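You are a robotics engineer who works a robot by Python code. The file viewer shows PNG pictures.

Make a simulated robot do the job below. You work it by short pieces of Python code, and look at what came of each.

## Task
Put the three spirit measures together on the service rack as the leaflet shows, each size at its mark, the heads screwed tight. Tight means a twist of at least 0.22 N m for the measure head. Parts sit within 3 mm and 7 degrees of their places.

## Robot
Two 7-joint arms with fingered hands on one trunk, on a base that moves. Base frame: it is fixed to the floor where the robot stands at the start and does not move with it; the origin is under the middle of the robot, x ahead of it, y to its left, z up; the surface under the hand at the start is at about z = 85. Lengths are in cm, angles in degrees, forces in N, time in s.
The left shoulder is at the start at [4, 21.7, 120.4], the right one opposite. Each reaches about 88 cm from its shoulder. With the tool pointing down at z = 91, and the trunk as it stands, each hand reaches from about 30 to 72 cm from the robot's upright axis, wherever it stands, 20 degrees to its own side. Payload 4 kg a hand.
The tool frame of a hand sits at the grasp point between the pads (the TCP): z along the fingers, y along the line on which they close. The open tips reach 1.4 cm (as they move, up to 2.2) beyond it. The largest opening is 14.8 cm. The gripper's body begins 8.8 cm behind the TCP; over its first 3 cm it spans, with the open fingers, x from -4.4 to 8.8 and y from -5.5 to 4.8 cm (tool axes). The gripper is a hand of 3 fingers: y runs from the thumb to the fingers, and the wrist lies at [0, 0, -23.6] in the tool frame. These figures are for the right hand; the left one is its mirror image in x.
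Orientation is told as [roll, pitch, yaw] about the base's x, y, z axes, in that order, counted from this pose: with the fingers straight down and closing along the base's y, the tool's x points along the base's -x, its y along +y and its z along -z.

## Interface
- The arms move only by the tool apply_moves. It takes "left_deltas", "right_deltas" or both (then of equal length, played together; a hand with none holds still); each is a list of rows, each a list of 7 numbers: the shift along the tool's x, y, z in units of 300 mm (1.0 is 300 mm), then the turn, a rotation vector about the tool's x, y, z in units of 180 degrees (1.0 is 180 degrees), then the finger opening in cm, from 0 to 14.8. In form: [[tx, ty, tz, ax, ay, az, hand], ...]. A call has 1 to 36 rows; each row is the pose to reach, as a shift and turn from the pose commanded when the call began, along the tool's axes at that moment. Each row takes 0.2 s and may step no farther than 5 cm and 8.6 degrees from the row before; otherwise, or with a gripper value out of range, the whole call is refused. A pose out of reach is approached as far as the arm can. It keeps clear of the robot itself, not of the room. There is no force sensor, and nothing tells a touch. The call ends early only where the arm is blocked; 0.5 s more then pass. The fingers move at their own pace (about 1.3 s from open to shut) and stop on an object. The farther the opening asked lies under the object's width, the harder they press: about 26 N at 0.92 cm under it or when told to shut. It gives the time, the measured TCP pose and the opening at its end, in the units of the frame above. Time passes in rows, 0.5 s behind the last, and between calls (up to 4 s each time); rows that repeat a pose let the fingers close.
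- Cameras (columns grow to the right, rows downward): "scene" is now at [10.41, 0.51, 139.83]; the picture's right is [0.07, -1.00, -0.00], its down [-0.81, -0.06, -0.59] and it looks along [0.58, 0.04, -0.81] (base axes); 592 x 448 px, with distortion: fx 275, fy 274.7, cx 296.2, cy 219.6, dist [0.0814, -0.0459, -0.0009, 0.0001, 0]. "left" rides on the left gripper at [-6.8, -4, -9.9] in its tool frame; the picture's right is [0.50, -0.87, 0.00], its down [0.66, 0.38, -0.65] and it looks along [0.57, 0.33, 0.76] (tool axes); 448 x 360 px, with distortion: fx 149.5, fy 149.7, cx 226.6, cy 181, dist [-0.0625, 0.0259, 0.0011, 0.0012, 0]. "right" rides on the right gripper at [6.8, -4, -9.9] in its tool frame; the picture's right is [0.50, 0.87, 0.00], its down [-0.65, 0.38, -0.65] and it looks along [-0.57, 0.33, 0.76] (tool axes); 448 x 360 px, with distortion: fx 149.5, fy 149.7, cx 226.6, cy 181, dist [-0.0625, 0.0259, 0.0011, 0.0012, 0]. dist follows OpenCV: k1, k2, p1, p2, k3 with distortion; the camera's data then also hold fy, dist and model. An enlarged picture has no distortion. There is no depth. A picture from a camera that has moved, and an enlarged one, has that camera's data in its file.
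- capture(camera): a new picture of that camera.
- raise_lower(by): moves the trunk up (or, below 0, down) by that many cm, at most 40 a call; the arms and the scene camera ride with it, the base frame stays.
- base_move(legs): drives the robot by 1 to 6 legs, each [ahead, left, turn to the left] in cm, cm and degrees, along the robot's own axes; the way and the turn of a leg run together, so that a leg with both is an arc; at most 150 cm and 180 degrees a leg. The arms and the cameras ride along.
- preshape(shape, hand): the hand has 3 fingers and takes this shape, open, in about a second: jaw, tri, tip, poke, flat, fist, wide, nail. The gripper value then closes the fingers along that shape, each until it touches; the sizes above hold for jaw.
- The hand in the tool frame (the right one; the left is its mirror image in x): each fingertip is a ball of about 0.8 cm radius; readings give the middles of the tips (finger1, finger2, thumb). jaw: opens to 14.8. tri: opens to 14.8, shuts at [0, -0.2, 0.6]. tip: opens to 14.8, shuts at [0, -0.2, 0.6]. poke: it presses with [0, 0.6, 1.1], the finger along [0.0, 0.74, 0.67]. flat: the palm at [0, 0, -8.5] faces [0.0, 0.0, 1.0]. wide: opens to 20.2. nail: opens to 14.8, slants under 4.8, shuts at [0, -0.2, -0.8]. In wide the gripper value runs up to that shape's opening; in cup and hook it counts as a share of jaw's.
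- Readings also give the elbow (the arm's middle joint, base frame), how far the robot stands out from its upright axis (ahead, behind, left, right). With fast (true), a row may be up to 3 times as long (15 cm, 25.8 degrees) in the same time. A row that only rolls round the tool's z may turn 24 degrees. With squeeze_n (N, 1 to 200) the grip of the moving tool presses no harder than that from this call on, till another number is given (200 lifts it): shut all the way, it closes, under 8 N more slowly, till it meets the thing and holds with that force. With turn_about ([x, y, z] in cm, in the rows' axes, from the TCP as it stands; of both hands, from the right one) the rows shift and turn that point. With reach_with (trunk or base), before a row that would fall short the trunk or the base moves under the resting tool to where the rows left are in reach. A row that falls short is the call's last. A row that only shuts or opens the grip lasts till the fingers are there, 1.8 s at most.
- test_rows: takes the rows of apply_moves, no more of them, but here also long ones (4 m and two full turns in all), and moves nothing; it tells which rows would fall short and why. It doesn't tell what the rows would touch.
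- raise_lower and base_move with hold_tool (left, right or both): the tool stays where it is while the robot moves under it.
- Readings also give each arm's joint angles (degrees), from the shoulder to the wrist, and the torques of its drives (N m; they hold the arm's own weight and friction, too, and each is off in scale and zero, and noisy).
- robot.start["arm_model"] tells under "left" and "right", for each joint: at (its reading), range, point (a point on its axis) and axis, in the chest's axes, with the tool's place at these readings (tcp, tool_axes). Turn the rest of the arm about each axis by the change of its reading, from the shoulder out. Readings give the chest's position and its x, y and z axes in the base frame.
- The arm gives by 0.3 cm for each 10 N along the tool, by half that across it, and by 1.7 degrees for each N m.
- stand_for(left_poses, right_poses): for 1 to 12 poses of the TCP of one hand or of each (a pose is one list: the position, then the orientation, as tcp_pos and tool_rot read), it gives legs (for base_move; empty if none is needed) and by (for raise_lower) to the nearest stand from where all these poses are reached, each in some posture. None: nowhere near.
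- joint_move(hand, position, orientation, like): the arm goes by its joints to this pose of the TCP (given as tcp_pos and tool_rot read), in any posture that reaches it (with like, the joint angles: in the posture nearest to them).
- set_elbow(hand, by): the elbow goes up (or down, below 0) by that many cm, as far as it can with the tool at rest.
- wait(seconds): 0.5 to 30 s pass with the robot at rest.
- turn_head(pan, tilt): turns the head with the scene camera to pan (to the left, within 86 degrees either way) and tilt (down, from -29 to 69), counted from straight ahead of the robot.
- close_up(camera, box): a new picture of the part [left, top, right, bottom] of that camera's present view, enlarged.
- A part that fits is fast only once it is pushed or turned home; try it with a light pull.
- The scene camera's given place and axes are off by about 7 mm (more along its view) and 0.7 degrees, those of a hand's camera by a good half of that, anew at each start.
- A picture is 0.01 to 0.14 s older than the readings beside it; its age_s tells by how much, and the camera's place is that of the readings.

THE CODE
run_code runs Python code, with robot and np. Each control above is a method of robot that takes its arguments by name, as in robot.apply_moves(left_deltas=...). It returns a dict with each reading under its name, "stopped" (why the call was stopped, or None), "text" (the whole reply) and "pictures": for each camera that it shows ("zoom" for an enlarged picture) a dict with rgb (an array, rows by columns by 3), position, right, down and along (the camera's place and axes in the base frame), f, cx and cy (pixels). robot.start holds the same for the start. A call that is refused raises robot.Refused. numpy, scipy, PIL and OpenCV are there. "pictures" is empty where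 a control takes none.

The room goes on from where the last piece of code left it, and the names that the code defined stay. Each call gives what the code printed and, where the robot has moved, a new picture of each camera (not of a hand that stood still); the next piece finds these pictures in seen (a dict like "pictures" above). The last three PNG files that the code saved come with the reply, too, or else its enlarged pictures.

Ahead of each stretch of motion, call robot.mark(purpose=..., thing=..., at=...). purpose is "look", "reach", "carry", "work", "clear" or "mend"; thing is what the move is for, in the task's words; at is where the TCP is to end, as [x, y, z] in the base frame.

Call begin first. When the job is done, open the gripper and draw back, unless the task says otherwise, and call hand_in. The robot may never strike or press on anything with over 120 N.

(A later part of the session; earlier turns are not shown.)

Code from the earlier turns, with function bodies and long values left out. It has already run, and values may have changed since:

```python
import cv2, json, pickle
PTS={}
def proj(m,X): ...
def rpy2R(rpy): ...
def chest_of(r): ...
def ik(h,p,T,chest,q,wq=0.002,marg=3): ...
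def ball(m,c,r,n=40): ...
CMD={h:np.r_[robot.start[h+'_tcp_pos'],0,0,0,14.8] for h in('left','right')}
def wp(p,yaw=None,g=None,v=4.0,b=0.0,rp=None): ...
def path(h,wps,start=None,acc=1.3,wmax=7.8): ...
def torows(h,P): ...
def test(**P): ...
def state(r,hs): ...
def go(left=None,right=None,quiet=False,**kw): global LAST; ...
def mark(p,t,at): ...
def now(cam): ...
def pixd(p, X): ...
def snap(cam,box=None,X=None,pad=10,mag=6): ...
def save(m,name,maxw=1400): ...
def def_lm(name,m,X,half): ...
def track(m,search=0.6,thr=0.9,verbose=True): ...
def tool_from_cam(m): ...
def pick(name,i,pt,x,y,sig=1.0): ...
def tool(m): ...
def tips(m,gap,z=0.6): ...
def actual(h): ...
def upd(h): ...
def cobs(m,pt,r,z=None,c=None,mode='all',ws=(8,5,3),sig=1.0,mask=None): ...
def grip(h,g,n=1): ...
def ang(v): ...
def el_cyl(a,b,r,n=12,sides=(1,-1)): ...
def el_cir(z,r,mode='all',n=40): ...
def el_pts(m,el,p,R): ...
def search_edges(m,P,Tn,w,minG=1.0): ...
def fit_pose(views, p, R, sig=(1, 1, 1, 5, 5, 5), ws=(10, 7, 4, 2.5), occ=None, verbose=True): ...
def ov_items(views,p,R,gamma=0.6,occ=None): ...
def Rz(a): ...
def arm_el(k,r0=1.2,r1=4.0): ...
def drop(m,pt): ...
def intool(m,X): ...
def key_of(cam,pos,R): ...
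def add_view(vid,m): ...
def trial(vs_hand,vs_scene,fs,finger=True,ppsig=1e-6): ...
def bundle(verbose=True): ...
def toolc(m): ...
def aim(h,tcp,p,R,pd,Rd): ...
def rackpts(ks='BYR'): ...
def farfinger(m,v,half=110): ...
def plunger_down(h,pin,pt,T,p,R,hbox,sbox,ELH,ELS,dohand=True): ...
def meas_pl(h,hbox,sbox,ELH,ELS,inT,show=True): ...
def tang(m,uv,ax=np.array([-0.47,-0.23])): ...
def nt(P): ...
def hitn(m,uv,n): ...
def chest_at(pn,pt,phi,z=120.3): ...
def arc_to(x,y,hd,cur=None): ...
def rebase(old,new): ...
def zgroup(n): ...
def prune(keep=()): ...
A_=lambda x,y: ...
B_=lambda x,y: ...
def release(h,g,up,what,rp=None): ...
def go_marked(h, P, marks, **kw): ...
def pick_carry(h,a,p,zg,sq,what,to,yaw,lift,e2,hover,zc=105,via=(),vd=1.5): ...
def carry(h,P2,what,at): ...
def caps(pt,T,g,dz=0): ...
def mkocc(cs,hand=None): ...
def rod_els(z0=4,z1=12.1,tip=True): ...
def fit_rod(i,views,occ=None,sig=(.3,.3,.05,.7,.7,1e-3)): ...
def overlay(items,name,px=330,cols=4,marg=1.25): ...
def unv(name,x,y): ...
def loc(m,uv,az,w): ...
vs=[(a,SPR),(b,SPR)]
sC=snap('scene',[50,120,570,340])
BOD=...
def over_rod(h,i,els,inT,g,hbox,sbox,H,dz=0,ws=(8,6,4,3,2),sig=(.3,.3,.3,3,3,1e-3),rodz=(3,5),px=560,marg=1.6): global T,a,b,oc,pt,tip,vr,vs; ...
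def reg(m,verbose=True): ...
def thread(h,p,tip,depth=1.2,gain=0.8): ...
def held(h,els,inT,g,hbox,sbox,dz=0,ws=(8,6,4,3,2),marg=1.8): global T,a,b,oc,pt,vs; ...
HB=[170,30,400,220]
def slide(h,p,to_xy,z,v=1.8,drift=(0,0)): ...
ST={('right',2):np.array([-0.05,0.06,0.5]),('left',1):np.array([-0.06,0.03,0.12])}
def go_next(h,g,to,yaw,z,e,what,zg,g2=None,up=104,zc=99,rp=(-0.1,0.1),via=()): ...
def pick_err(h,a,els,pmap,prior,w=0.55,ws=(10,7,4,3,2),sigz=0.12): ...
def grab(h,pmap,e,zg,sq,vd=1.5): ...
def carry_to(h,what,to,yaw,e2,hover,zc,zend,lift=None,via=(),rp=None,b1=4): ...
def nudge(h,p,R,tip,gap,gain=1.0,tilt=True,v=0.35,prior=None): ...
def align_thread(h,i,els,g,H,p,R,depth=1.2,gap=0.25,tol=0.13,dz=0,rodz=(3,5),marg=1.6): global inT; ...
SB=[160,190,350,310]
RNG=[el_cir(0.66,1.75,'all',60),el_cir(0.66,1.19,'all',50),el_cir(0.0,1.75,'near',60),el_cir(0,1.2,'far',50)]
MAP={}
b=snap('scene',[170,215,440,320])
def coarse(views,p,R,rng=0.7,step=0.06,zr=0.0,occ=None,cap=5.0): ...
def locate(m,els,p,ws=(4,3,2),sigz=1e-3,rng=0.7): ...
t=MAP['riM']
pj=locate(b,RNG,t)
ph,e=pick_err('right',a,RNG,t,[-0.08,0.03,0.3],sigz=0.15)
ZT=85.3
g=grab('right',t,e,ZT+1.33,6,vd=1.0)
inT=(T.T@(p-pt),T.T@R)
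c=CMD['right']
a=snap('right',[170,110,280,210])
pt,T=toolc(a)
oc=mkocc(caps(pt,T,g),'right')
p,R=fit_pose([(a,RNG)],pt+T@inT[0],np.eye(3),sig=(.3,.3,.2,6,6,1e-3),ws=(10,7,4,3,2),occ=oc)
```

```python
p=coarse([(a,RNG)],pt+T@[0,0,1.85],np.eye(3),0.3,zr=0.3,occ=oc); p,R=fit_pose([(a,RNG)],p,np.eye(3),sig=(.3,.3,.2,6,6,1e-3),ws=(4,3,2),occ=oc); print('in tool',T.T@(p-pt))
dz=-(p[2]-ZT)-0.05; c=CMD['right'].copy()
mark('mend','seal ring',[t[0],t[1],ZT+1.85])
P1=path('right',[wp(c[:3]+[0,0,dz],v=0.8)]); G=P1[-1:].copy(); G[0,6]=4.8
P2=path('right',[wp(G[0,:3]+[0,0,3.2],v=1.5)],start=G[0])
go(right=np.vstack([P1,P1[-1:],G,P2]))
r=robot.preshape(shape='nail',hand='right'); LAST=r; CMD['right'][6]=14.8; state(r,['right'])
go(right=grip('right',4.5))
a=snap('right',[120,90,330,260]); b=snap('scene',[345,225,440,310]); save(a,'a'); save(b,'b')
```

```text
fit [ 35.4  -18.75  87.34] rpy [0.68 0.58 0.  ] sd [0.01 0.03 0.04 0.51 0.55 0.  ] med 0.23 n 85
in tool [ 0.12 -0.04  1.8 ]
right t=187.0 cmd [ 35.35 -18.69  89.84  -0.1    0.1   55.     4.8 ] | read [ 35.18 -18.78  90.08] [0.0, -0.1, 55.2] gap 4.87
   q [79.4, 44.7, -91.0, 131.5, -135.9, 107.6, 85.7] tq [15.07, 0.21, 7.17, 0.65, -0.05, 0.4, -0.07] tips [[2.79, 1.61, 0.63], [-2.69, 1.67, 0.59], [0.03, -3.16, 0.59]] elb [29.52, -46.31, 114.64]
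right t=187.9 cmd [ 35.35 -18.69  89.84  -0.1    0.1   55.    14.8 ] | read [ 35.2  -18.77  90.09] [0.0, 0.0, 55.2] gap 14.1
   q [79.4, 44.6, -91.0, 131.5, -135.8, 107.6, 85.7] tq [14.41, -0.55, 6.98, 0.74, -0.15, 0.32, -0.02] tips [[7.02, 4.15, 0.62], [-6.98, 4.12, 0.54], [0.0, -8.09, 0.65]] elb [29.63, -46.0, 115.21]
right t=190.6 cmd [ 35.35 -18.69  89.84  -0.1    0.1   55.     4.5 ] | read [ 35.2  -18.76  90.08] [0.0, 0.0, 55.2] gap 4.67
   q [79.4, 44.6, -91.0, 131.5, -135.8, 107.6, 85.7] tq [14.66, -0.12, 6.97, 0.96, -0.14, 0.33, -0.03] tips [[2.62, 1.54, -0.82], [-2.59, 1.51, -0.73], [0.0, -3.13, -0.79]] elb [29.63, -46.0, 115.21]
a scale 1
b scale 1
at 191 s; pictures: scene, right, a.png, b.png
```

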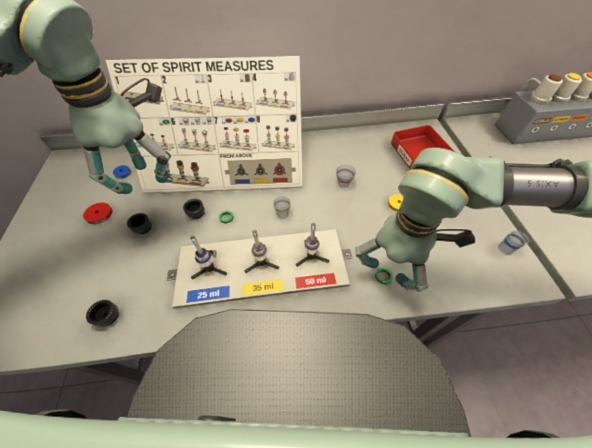

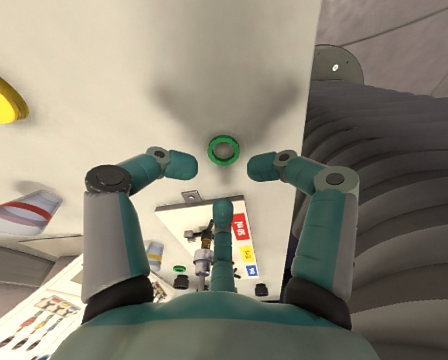

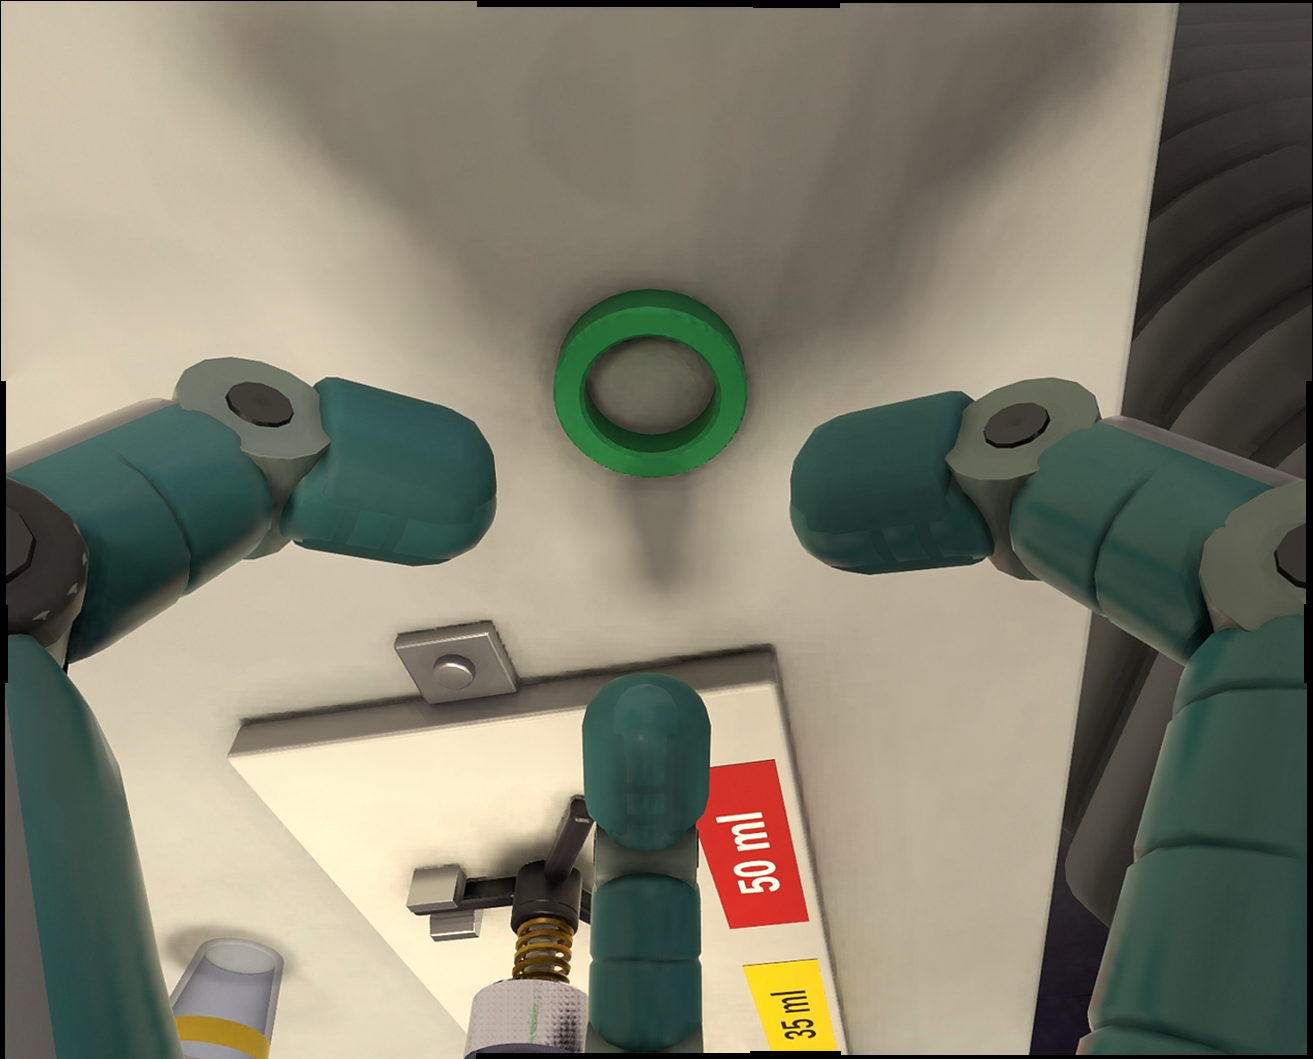

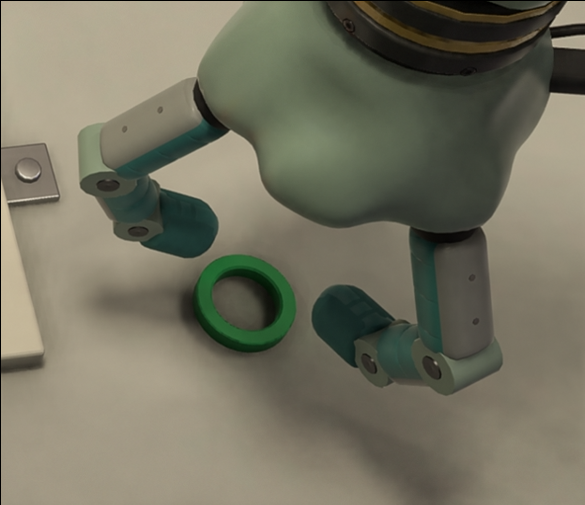

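```python
b2=snap('scene',[170,260,350,310]); reg(b2); reg(a)
t=locate(b,RNG,t); MAP['riM']=t
ph,e=pick_err('right',a,RNG,t,[0.0,0.05,0.3],w=0.3,sigz=0.15); e[2]=0.3
def grab(h,pmap,e,zg,sq,vd=1.5,vend=None):
    c=CMD[h]; W=[wp(np.r_[pmap[:2]-e[:2],c[2]-1.0],v=1.2,b=0.5)]
    if vend: W+=[wp(np.r_[pmap[:2],zg+0.6]-e,v=vd,b=0.2),wp(np.r_[pmap[:2],zg]-e,v=vend)]
    else: W+=[wp(np.r_[pmap[:2],zg]-e,v=vd)]
    P1=path(h,W); G=P1[-1:].copy(); G[0,6]=0; tx=test(**{h:P1}); assert 'every row' in tx,tx
    go(**{h:np.vstack([P1,P1[-1:],G])},squeeze_n=sq); return LAST[h+'_finger_gap']
g=grab('right',t,e,ZT-0.12,5,vd=1.3,vend=0.4)
a=snap('right',[150,110,300,240]); pt,T=toolc(a); print(pt,pt-CMD['right'][:3]); save(a,'a')
b=snap('scene',[350,245,420,305]); save(b,'b')
```

```text
scene105 12 marks; shift [ 0.   -0.    0.01] turn [-0.   -0.01  0.01] rms 0.28 []
right104 6 marks; shift [-0.03 -0.03  0.05] turn [0.05 0.01 0.01] rms 0.27 []
fit [ 35.27 -18.64  85.3 ] rpy [ 0.  0. -0.] sd [0.01 0.01 0.   0.   0.   0.  ] med 0.2 n 136
fit [ 35.25 -18.71  85.36] rpy [-0. -0. -0.] sd [0.   0.02 0.03 0.   0.   0.  ] med 0.17 n 132
apparent-map [-0.03 -0.07  0.06] measured err [-0.16 -0.01  0.3 ] used [-0.05  0.03  0.3 ]
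right t=193.5 cmd [ 35.32 -18.67  84.88  -0.1    0.1   55.     0.  ] | read [ 35.13 -18.56  85.41] [0.0, 0.0, 55.2] gap 3.07
   q [73.6, 43.9, -93.7, 128.8, -141.3, 103.7, 86.5] tq [14.29, 0.63, 6.56, 1.29, -0.24, 0.22, -0.05] tips [[1.95, 1.09, -0.9], [-1.8, 0.99, -0.9], [0.05, -2.44, -0.84]] elb [29.34, -45.85, 112.17]
[ 35.2  -18.62  85.53] [-0.12  0.05  0.65]
a scale 1
b scale 1
at 193 s; pictures: scene, right, a.png, b.png
```

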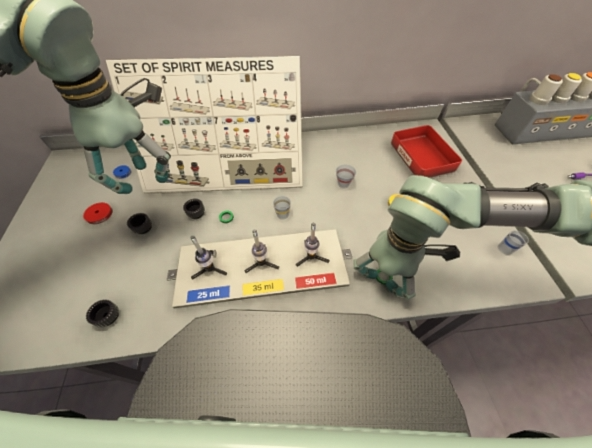

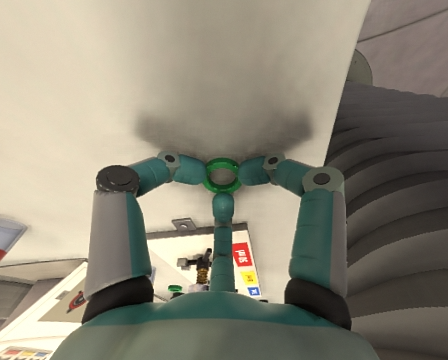

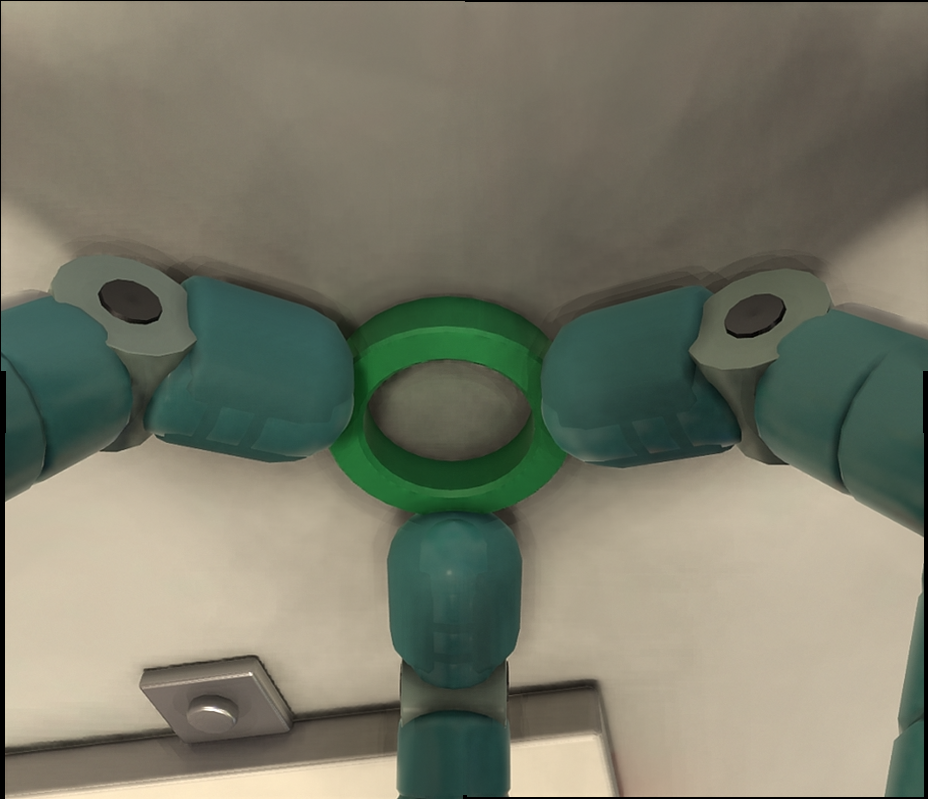

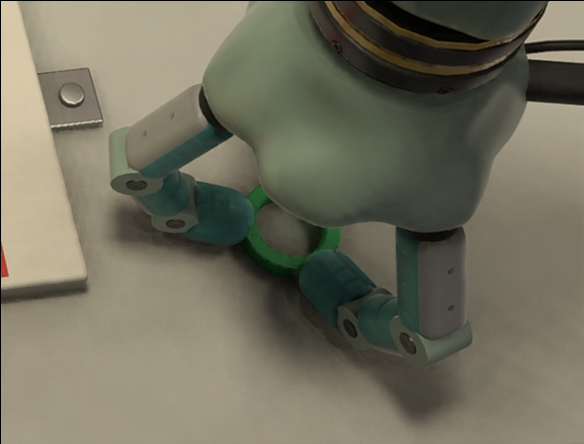

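```python
def caps(pt,T,g,dz=0):
    rho=g/2+0.75; out=[]; nail=dz!=0
    for az in (30,150,270):
        d=np.array([np.cos(np.radians(az)),np.sin(np.radians(az)),0]); z=np.array([0,0,1.]); f=lambda r,zz: pt+T@(d*r+z*zz)
        if nail: A,B,C,D=f(rho+0.3,-0.95),f(rho+1.9,-1.45),f(0.5*rho+4.7,-4.2),f(4,-9.5)
        else:
            k=1.25 if az!=270 else 0.9
            A,B,C,D=f(rho+0.25,0.3),f(rho+k,-0.9),f(0.45*rho+4.1,-4.2),f(4,-9.5)
        out+=[(A,B,1.13),(B,C,1.2),(C,D,1.4)]
    out.append((pt+T@[0,0,-12.5],pt+T@[0,0,-14],4.6)); out.append((pt+T@[0,0,-14],pt+T@[0,0,-26],3.8))
    return out
def inhand(h,els,z0,g,dz=0,name='a',rng=0.4,zr=0.3):
    global a,pt,T,oc
    a=snap(h,[160,110,290,240]); pt,T=toolc(a); oc=mkocc(caps(pt,T,g,dz),h)
    p=coarse([(a,els)],pt+T@[0,0,z0],np.eye(3),rng,zr=zr,occ=oc); p,R=fit_pose([(a,els)],p,np.eye(3),sig=(.3,.3,.2,6,6,1e-3),ws=(4,3,2),occ=oc); print('in tool',T.T@(p-pt))
    overlay(ov_items([(a,els)],p,R,0.8,oc),name,px=500,cols=1,marg=1.8); return p,R
p,R=inhand('right',RNG,0.15,g,1,'b'); c=CMD['right']
mark('carry','seal ring of the 50 ml measure',[*PTS['t3'][:2],92])
go(right=path('right',[wp(c[:3]+[0,0,2.6],v=0.8)]))
p,R=inhand('right',RNG,0.15,g,1)
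```

```text
fit [ 35.29 -18.74  85.4 ] rpy [ 0.24 -0.12 -0.  ] sd [0.01 0.03 0.03 0.39 0.38 0.  ] med 0.23 n 103
in tool [ 0.05 -0.14  0.14]
right t=194.9 cmd [ 35.32 -18.67  87.48  -0.1    0.1   55.     0.  ] | read [ 35.49 -18.73  87.78] [0.0, -0.1, 55.2] gap 2.94
   q [76.4, 44.2, -92.1, 130.2, -138.7, 105.9, 85.9] tq [14.9, 0.47, 7.01, 1.13, -0.09, 0.36, -0.03] tips [[1.95, 1.09, -0.9], [-1.8, 0.99, -0.9], [0.05, -2.44, -0.84]] elb [29.22, -46.1, 113.73]
fit [ 35.41 -18.61  87.69] rpy [ 0.24 -0.23 -0.  ] sd [0.01 0.03 0.03 0.37 0.35 0.  ] med 0.19 n 107
in tool [-0.01 -0.15  0.23]
at 195 s; pictures: scene, right, b.png, a.png
```

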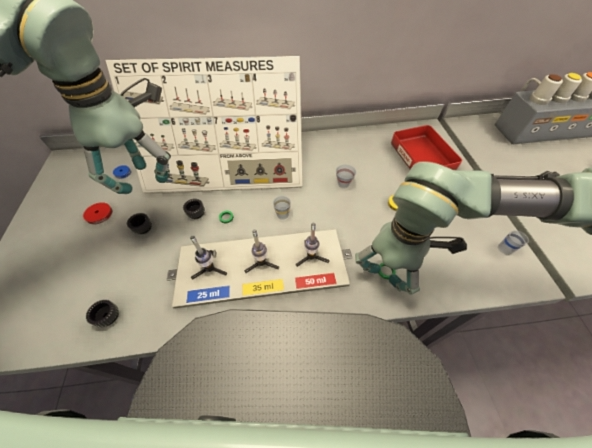

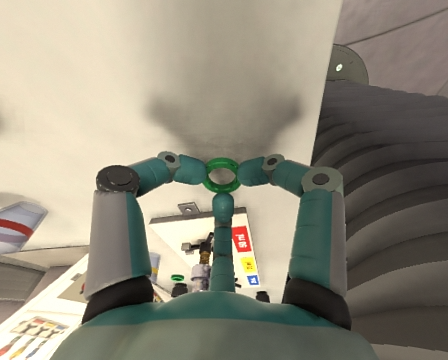

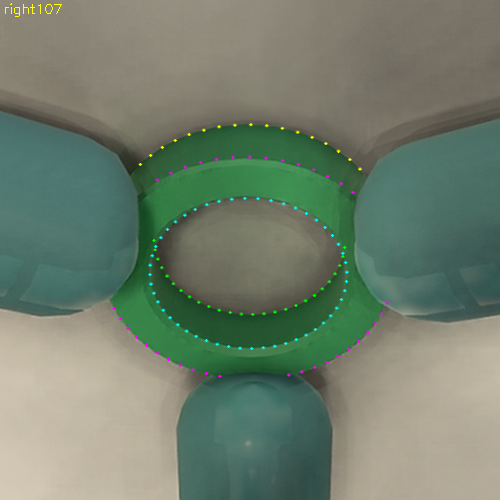

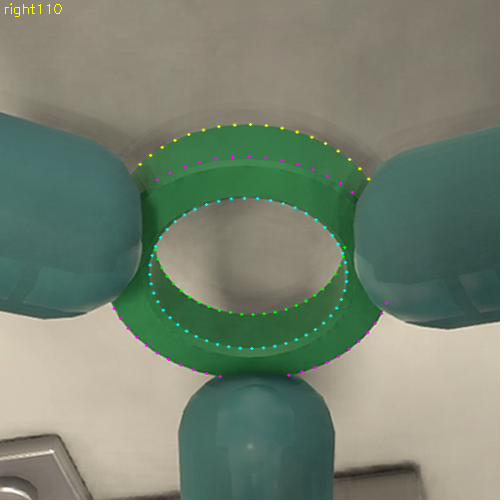

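```python
PTS['t1'][:2]=[36.75,18.53]; PTS['t2'][:2]=[38.16,7.62]; PTS['t3'][:2]=[39.57,-3.32]
def carry_held(h,what,i,yaw,inpos,zb,zc,via=(),lift=None,zend=None,rp=None,b1=3,vdown=1.6,e2=None):
    c=CMD[h]; rp_=c[3:5] if rp is None else rp; Tn=rpy2R([*rp_,yaw]); e2=ST[(h,i)] if e2 is None else e2
    tcp=np.r_[PTS[f't{i}'][:2],zb]-Tn@inpos-e2
    W=[wp([c[0],c[1],zc if lift is None else lift],v=2.5,b=b1)]+[wp(q,b=6) for q in via]+[wp([tcp[0],tcp[1],zc],yaw=yaw,rp=rp,b=1.2),wp(tcp,v=vdown)]
    carry(h,path(h,W),what,[tcp[0],tcp[1],zend or tcp[2]])
def over_boss(h,els,inT,g,i,dz=0,H=(),zb=90.1,marg=1.8,rng=0.3):
    global a,b,pt,T,oc,vs,pb
    a=snap(h,HB); b=snap('scene',SB); reg(a); reg(b); pt,T=toolc(a); oc=mkocc(caps(pt,T,g,dz),h); vs=[(a,els),(b,els)]
    R0_=T@inT[1]; p=coarse(vs,pt+T@inT[0],R0_,rng,zr=0.2,occ=oc); p,R=fit_pose(vs,p,R0_,sig=(.3,.3,.3,3,3,1e-3),ws=(4,3,2),occ=oc)
    pb=BODY[i]
    print('off body',p-pb,'in tool',T.T@(p-pt),'true-cmd',pt-CMD[h][:3])
    it=ov_items(vs,p,R,0.7,oc); ib=ov_items([(m,[el_cir(3.15,1.0),el_cir(1.55,1.6,'near')]) for m in(a,b)],pb,np.eye(3),0.7,oc)
    overlay([(x[0],x[1],x[2]+y[2],x[3]) for x,y in zip(it,ib)],'a',px=560,cols=2,marg=marg); return p,R
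def fit_body(m,i,z=90.1):
    p=coarse([(m,BOD)],np.r_[PTS[f't{i}'][:2],z],np.eye(3),0.25,0.04)
    return fit_pose([(m,BOD)],p,np.eye(3),sig=(.3,.3,0.03,.3,.3,1e-3),ws=(3,2))[0]
b0=snap('scene',SB); reg(b0); BODY={i:fit_body(b0,i) for i in(1,2,3)}
inT=(T.T@(p-pt),T.T@R)
carry_held('right','seal ring of the 50 ml measure',3,82,inT[0],93.9,102.3,zend=91.9)
p,R=over_boss('right',RNG,inT,g,3,dz=1)
```

```text
scene111 12 marks; shift [ 0. -0. -0.] turn [-0. -0. -0.] rms 0.17 []
fit [36.77 18.6  90.1 ] rpy [ 0.01 -0.02 -0.  ] sd [0.02 0.02 0.03 0.25 0.26 0.  ] med 0.24 n 101
fit [38.12  7.54 90.1 ] rpy [ 0.   -0.05 -0.  ] sd [0.02 0.01 0.03 0.25 0.26 0.  ] med 0.29 n 117
fit [39.66 -3.28 90.1 ] rpy [-0.01 -0.05  0.  ] sd [0.02 0.01 0.03 0.26 0.27 0.  ] med 0.26 n 104
right t=199.0 cmd [39.47 -3.35 93.76 -0.1   0.1  82.    0.  ] | read [39.41 -3.26 94.17] [-0.1, -0.4, 82.0] gap 2.77
   q [87.2, 18.1, -91.1, 114.5, -128.2, 107.9, 68.0] tq [17.08, -1.69, 7.55, 0.21, -0.24, 0.21, 0.03] tips [[1.86, 1.17, -0.76], [-1.76, 1.02, -0.74], [0.01, -2.4, -0.8]] elb [37.78, -31.25, 118.42]
right112 2 marks; shift [-0.   -0.04  0.06] turn [0.01 0.01 0.  ] rms 0.07 []
scene99 12 marks; shift [ 0. -0.  0.] turn [-0. -0.  0.] rms 0.2 []
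fit [39.54 -3.14 93.98] rpy [-0.83  0.12 27.03] sd [0.   0.01 0.01 0.29 0.34 0.  ] med 0.35 n 178
off body [-0.12  0.14  3.89] in tool [-0.   -0.19  0.3 ] true-cmd [-0.12  0.23  0.52]
at 199 s; pictures: scene, right, a.png
```

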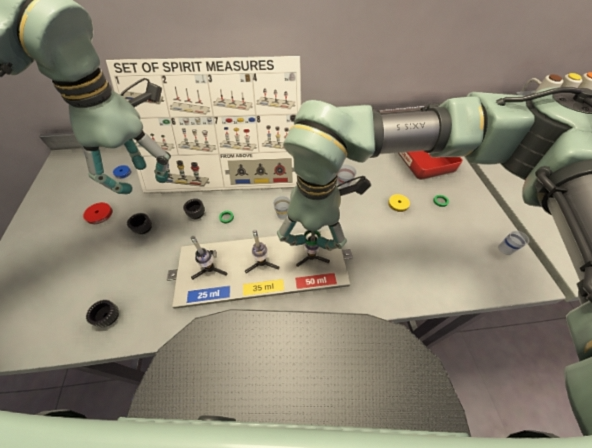

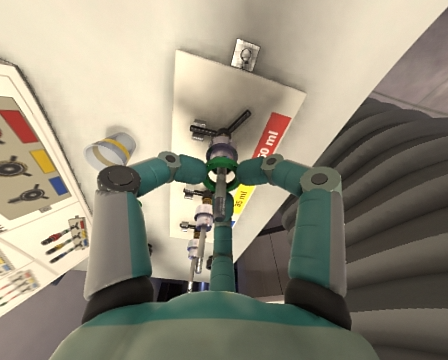

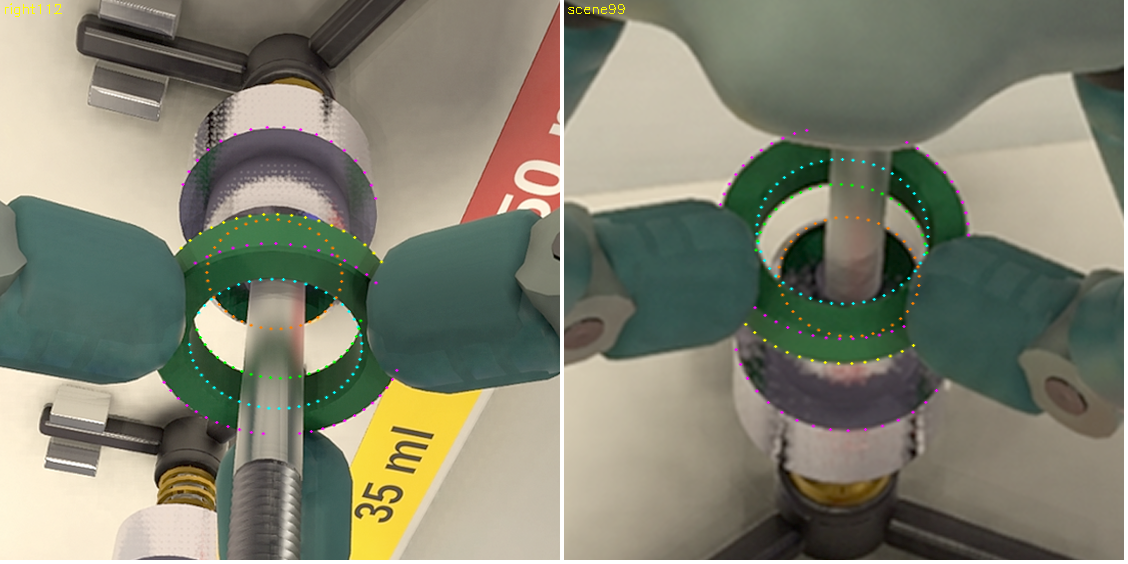

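```python
inT=(T.T@(p-pt),T.T@R); c=CMD['right']; d=np.array([0.03,-0.06]); dz=91.72-p[2]
go(right=path('right',[wp(c[:3]+[*d,-0.3],v=0.4,b=0.1),wp(c[:3]+[*d,dz],v=0.6)]))
p,R=over_boss('right',RNG,inT,g,3,dz=1)
```

```text
right t=200.3 cmd [39.5  -3.41 91.5  -0.1   0.1  82.    0.  ] | read [39.62 -3.28 91.99] [-0.1, -0.4, 82.0] gap 2.77
   q [84.9, 17.9, -92.7, 113.6, -130.2, 106.1, 68.3] tq [16.28, -1.15, 7.26, 0.23, -0.41, -0.05, -0.03] tips [[1.86, 0.99, -0.69], [-1.76, 1.02, -0.74], [0.01, -2.4, -0.8]] elb [38.07, -31.19, 117.19]
right114 3 marks; shift [-0.05 -0.06 -0.07] turn [-0.03 -0.    0.  ] rms 0.14 []
scene115 11 marks; shift [ 0.  0. -0.] turn [ 0. -0. -0.] rms 0.19 []
fit [39.68 -3.14 91.73] rpy [-0.94 -0.27 27.06] sd [0.01 0.01 0.01 0.32 0.39 0.  ] med 0.39 n 137
off body [0.02 0.14 1.63] in tool [ 0.01 -0.19  0.29] true-cmd [-0.01  0.31  0.52]
at 200 s; pictures: scene, right, a.png
```

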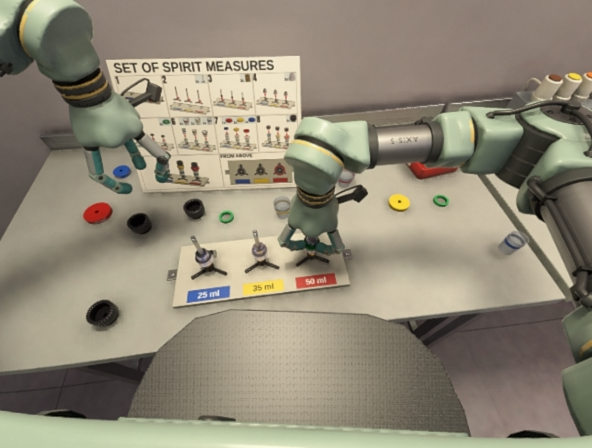

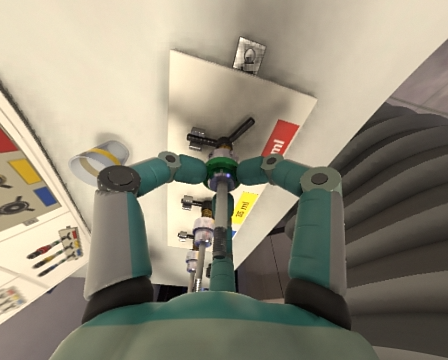

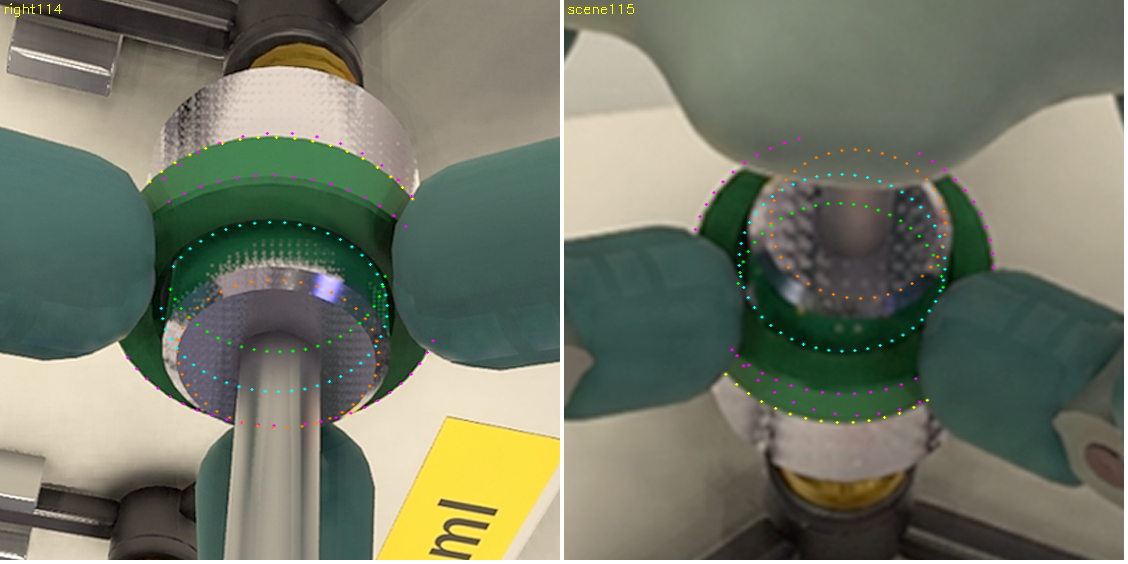

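```python
t=MAP['riR']
go_next('right',4.55,t,48,ZT+3.5,np.array([-0.05,0.03,0.25]),'seal ring',ZT,up=102.5,zc=98)
a=snap('right',[160,100,290,220]); b=snap('scene',[170,170,470,310]); reg(b)
t=locate(b,RNG,t); MAP['riR']=t
ph,e=pick_err('right',a,RNG,t,[-0.05,0.03,0.25],w=0.7,sigz=0.15)
p1=coarse([(b,RNG[:1]+RNG[2:3])],np.r_[BODY[3][:2],91.65],np.eye(3),0.3); p1,R1=fit_pose([(b,RNG[:1]+RNG[2:3])],p1,np.eye(3),sig=(.1,.1,.3,3,3,1e-3),ws=(3,2))
overlay(ov_items([(a,RNG)],ph,np.eye(3),1)+ov_items([(b,RNG[:1]+RNG[2:3])],p1,R1,1),'a',px=450,cols=2,marg=2)
```

```text
right t=205.6 cmd [ 56.15 -36.73  88.55  -0.1    0.1   48.     4.55] | read [ 56.14 -36.55  88.8 ] [0.1, -0.3, 48.2] gap 4.74
   q [83.8, 45.0, -93.6, 73.3, -121.2, 96.7, 39.1] tq [18.32, -0.57, 7.72, -0.42, -0.18, 0.19, 0.01] tips [[2.75, 1.48, -0.84], [-2.7, 1.55, -0.81], [0.0, -3.17, -0.8]] elb [29.82, -46.41, 117.13]
scene117 12 marks; shift [-0. -0.  0.] turn [-0.  0.  0.] rms 0.16 []
fit [ 56.09 -36.69  85.3 ] rpy [ 0.  0. -0.] sd [0.01 0.01 0.   0.   0.   0.  ] med 0.27 n 144
fit [ 56.22 -36.66  85.32] rpy [ 0. -0.  0.] sd [0.01 0.01 0.02 0.   0.   0.  ] med 0.18 n 150
apparent-map [0.13 0.03 0.02] measured err [-0.15  0.12  0.33] used [-0.12  0.09  0.31]
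fit [39.73 -3.16 91.6 ] rpy [ 0.14 -0.05 -0.  ] sd [0.08 0.02 0.13 1.12 0.83 0.  ] med 0.09 n 77
at 206 s; pictures: scene, right, a.png
```

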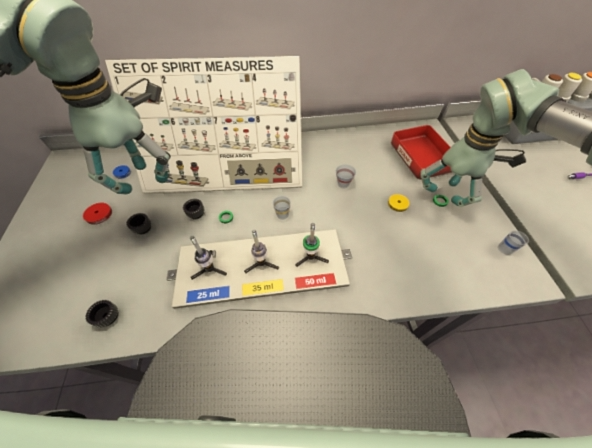

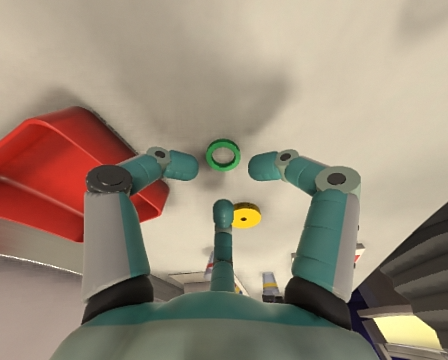

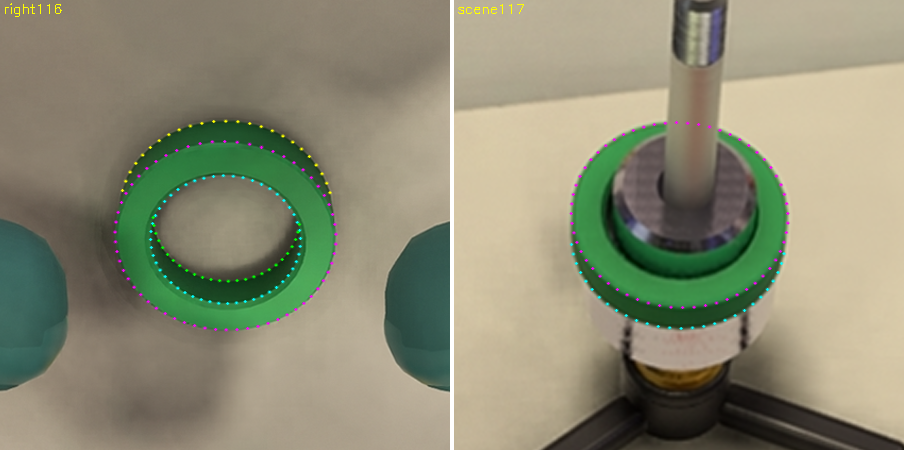

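```python
g=grab('right',t,e,ZT-0.08,5,vd=1.3,vend=0.4)
p,R=inhand('right',RNG,0.15,g,1,'b'); print(pt-CMD['right'][:3])
inT=(T.T@(p-pt)+[0,0,0.1],T.T@R)
if 2.85<g<3.4 and inT[0][2]<0.45 and R[2,2]>0.997:
    c=CMD['right']; Tn=rpy2R([*c[3:5],102]); tcp=np.r_[BODY[2][:2],93.9]-Tn@inT[0]-np.array([-0.06,0.08,0.5])
    P=path('right',[wp(c[:3]+[0,0,2],v=0.8,b=0.5),wp([c[0],c[1],97],v=2.5,b=4),wp([45,-8,102.6],b=5),wp([tcp[0],tcp[1],102.3],yaw=102,b=1.2),wp(tcp,v=1.6)])
    print(len(P)); carry('right',P,'seal ring of the 35 ml measure',[tcp[0],tcp[1],91.9])
    p,R=over_boss('right',RNG,inT,g,2,dz=1)
```

```text
right t=208.1 cmd [ 56.21 -36.78  84.91  -0.1    0.1   48.     0.  ] | read [ 56.31 -36.81  85.11] [0.1, -0.3, 48.2] gap 3.15
   q [79.5, 43.9, -92.9, 70.6, -121.3, 92.4, 39.8] tq [18.41, 0.22, 7.36, -0.24, -0.15, 0.24, -0.06] tips [[2.07, 1.12, -0.92], [-1.89, 1.09, -0.77], [-0.07, -2.42, -0.8]] elb [29.88, -45.87, 115.09]
fit [ 56.32 -36.66  85.47] rpy [0.39 0.63 0.  ] sd [0.01 0.02 0.03 0.35 0.34 0.  ] med 0.18 n 109
in tool [-0.01 -0.07 -0.25]
[0.04 0.16 0.31]
28
right t=214.3 cmd [ 38.11   7.44  93.25  -0.1    0.1  102.     0.  ] | read [38.15  7.59 93.72] [-0.1, -0.2, 102.1] gap 3.13
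   q [88.9, 0.9, -94.2, 102.5, -124.8, 103.7, 55.3] tq [17.07, -1.86, 7.82, -0.25, -0.24, 0.21, 0.01] tips [[2.01, 1.08, -0.75], [-2.04, 0.99, -0.87], [-0.07, -2.42, -0.8]] elb [39.05, -20.51, 119.49]
right119 5 marks; shift [-0.01  0.11  0.13] turn [-0.03  0.    0.01] rms 0.2 []
scene120 11 marks; shift [ 0. -0. -0.] turn [-0. -0. -0.] rms 0.25 []
fit [38.15  7.65 94.02] rpy [ 1.33  0.98 53.94] sd [0.01 0.01 0.01 0.29 0.32 0.  ] med 0.37 n 178
off body [0.03 0.1  3.92] in tool [-0.04 -0.11 -0.28] true-cmd [-0.06  0.15  0.49]
at 214 s; pictures: scene, right, b.png, a.png
```

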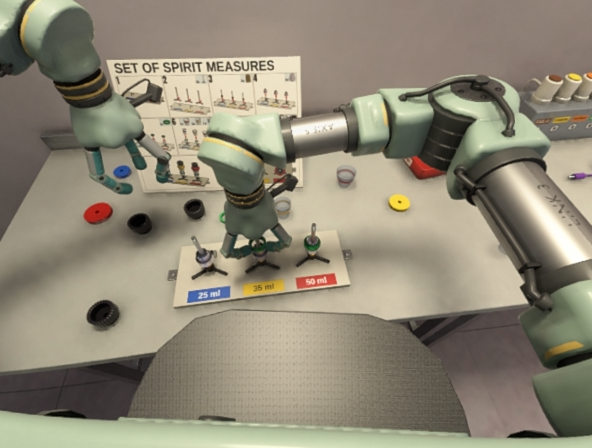

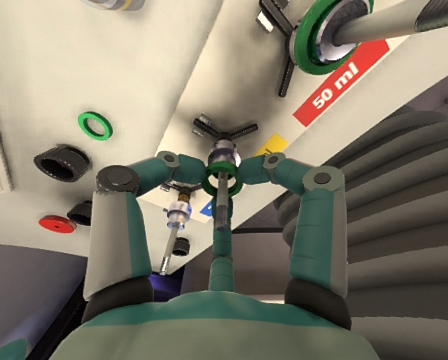

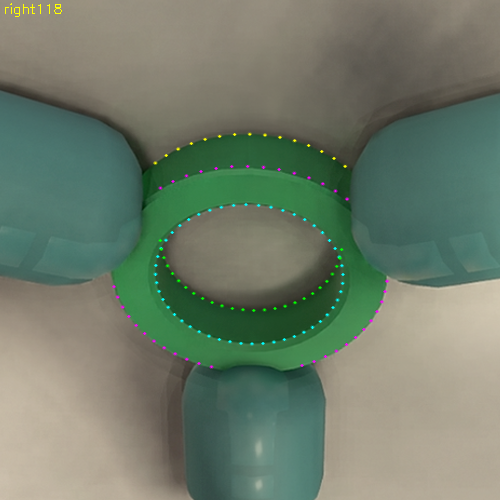

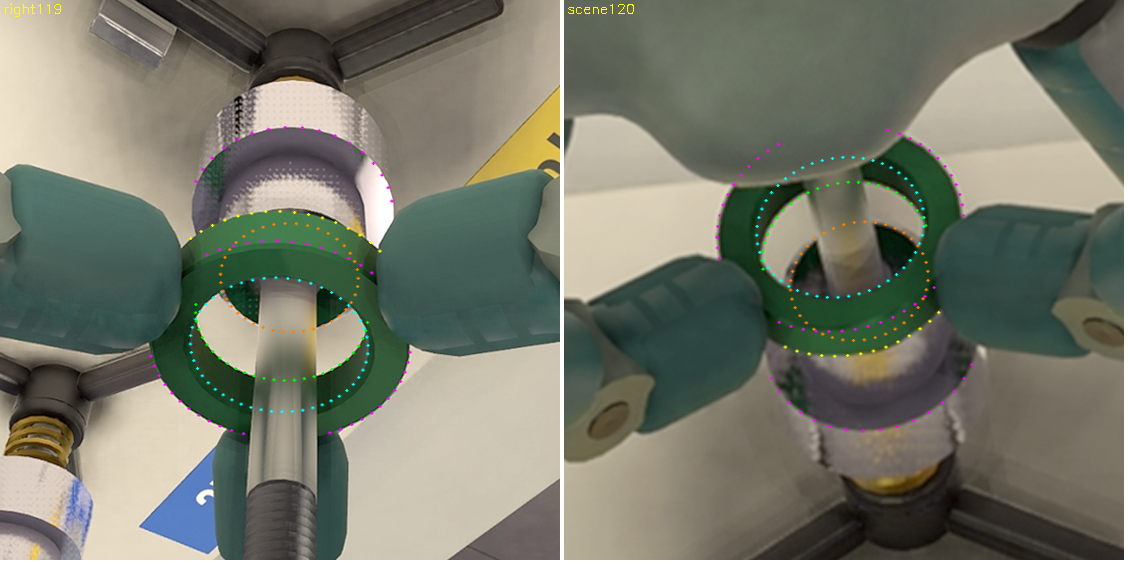

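```python
inT=(T.T@(p-pt),T.T@R); print(inT[0])
p,R=over_boss('right',RNG,inT,3.13,2,dz=1)
```

```text
[-0.04 -0.11 -0.28]
right119 5 marks; shift [-0.01  0.11  0.13] turn [-0.04  0.01 -0.  ] rms 0.22 []
scene120 11 marks; shift [ 0. -0. -0.] turn [-0. -0. -0.] rms 0.26 []
fit [38.15  7.65 94.01] rpy [ 1.42  1.04 53.93] sd [0.01 0.01 0.01 0.29 0.31 0.  ] med 0.4 n 176
off body [0.03 0.11 3.91] in tool [-0.04 -0.11 -0.28] true-cmd [-0.06  0.15  0.48]
at 214 s; pictures: a.png
```

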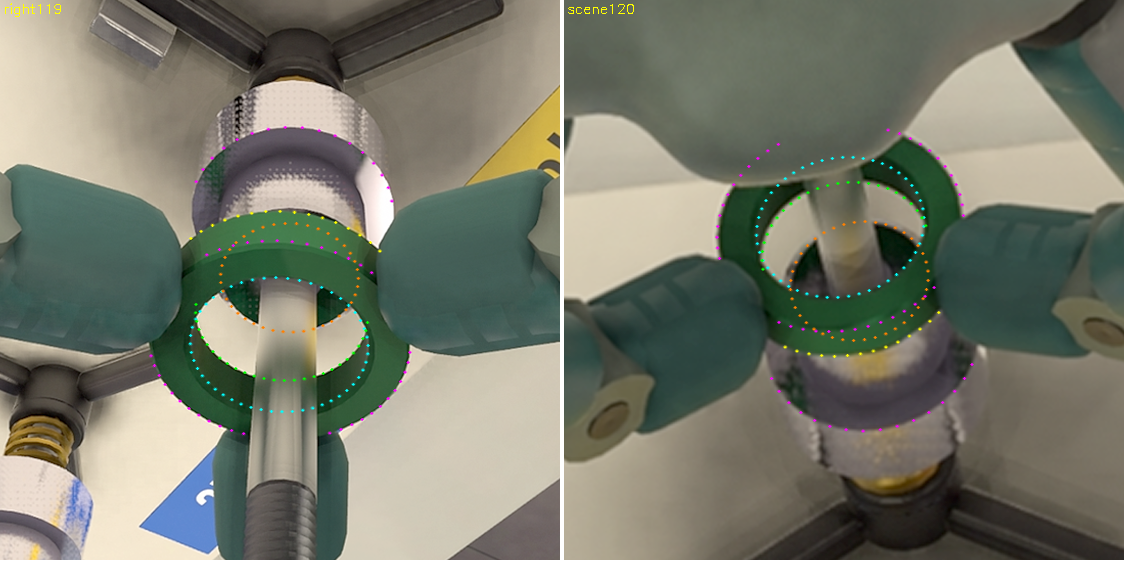

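```python
c=CMD['right'].copy(); d=np.array([-0.025,-0.09])
mark('carry','green seal ring onto the 35 ml valve body',[38.05,7.5,91.6])
go(right=path('right',[wp(c[:3]+[*d,-0.45],v=0.4,b=0.1),wp(c[:3]+[*d,-2.1],v=0.6)]))
p,R=over_boss('right',RNG,inT,3.13,2,dz=1)
```

```text
right t=215.8 cmd [ 38.09   7.35  91.15  -0.1    0.1  102.     0.  ] | read [37.99  7.51 91.56] [-0.2, -0.2, 102.1] gap 3.13
   q [86.7, 0.8, -95.9, 102.0, -126.5, 102.1, 56.0] tq [16.96, -1.91, 7.92, 0.15, -0.22, 0.24, -0.02] tips [[1.98, 1.06, -0.9], [-2.04, 0.99, -0.87], [-0.07, -2.42, -0.8]] elb [39.48, -20.57, 118.03]
right123 3 marks; shift [-0.15 -0.02  0.  ] turn [-0.    0.02 -0.01] rms 0.16 []
scene124 11 marks; shift [ 0. -0. -0.] turn [ 0.   -0.01 -0.  ] rms 0.29 []
fit [38.14  7.67 91.83] rpy [ 1.47  2.31 53.9 ] sd [0.01 0.01 0.01 0.35 0.39 0.  ] med 0.35 n 125
off body [0.02 0.12 1.73] in tool [-0.06 -0.11 -0.25] true-cmd [-0.04  0.24  0.43]
at 216 s; pictures: scene, right, a.png
```

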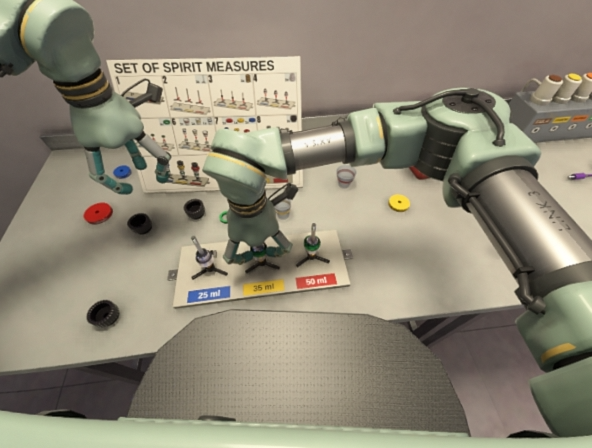

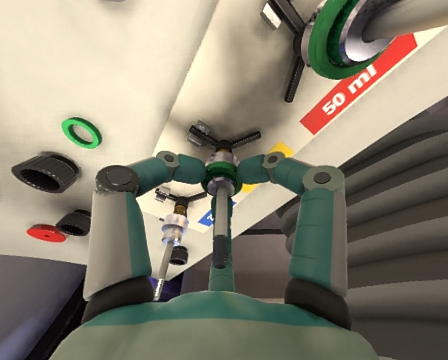

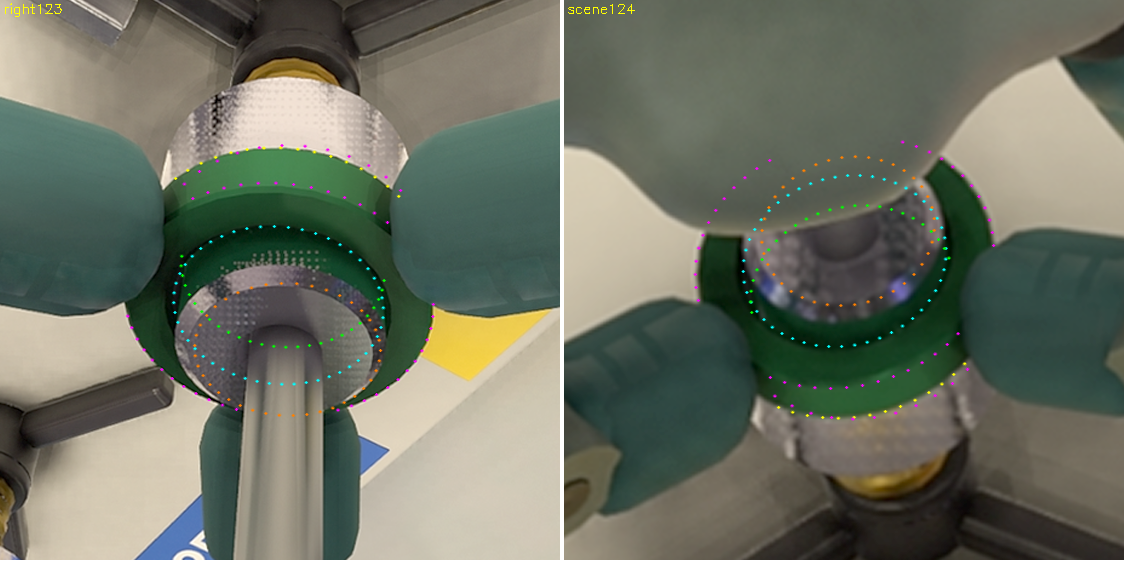

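```python
h='right'; G,w0=release(h,4.55,102.6,'')
e=np.array([-0.1,0.05,0.25])
P=np.vstack([G,path(h,[w0,wp([39.5,-12,103],b=8),wp(np.r_[42.4,-46.8,97.5]-e,yaw=36,rp=(-0.1,0.1))],start=G[-1])])
tx=test(right=P); print(tx,len(P)); assert 'every row' in tx
mark('clear','green seal ring on the 35 ml body',[42.4,-46.8,97.5]); go(right=P)
b=snap('scene',[160,150,400,310]); reg(b); save(b,'b')
```

```text
every row is in reach
right fingertips at the last pose, as now bent (base frame): [[40.3, -47.2, 98.3], [43.5, -44.9, 98.3], [43.9, -48.8, 98.3]] 22
right t=222.1 cmd [ 42.5  -46.85  97.25  -0.1    0.1   36.     4.55] | read [ 42.4  -46.87  97.24] [0.0, -0.3, 35.9] gap 4.77
   q [93.8, 72.3, -93.6, 100.1, -123.8, 108.7, 45.1] tq [12.78, -2.54, 8.13, -0.02, -0.21, 0.38, 0.01] tips [[2.71, 1.48, -0.89], [-2.72, 1.49, -0.84], [-0.09, -3.1, -0.86]] elb [15.64, -56.01, 121.26]
scene125 12 marks; shift [ 0. -0.  0.] turn [-0. -0. -0.] rms 0.13 []
b scale 0.9825
at 222 s; pictures: scene, right, b.png
```

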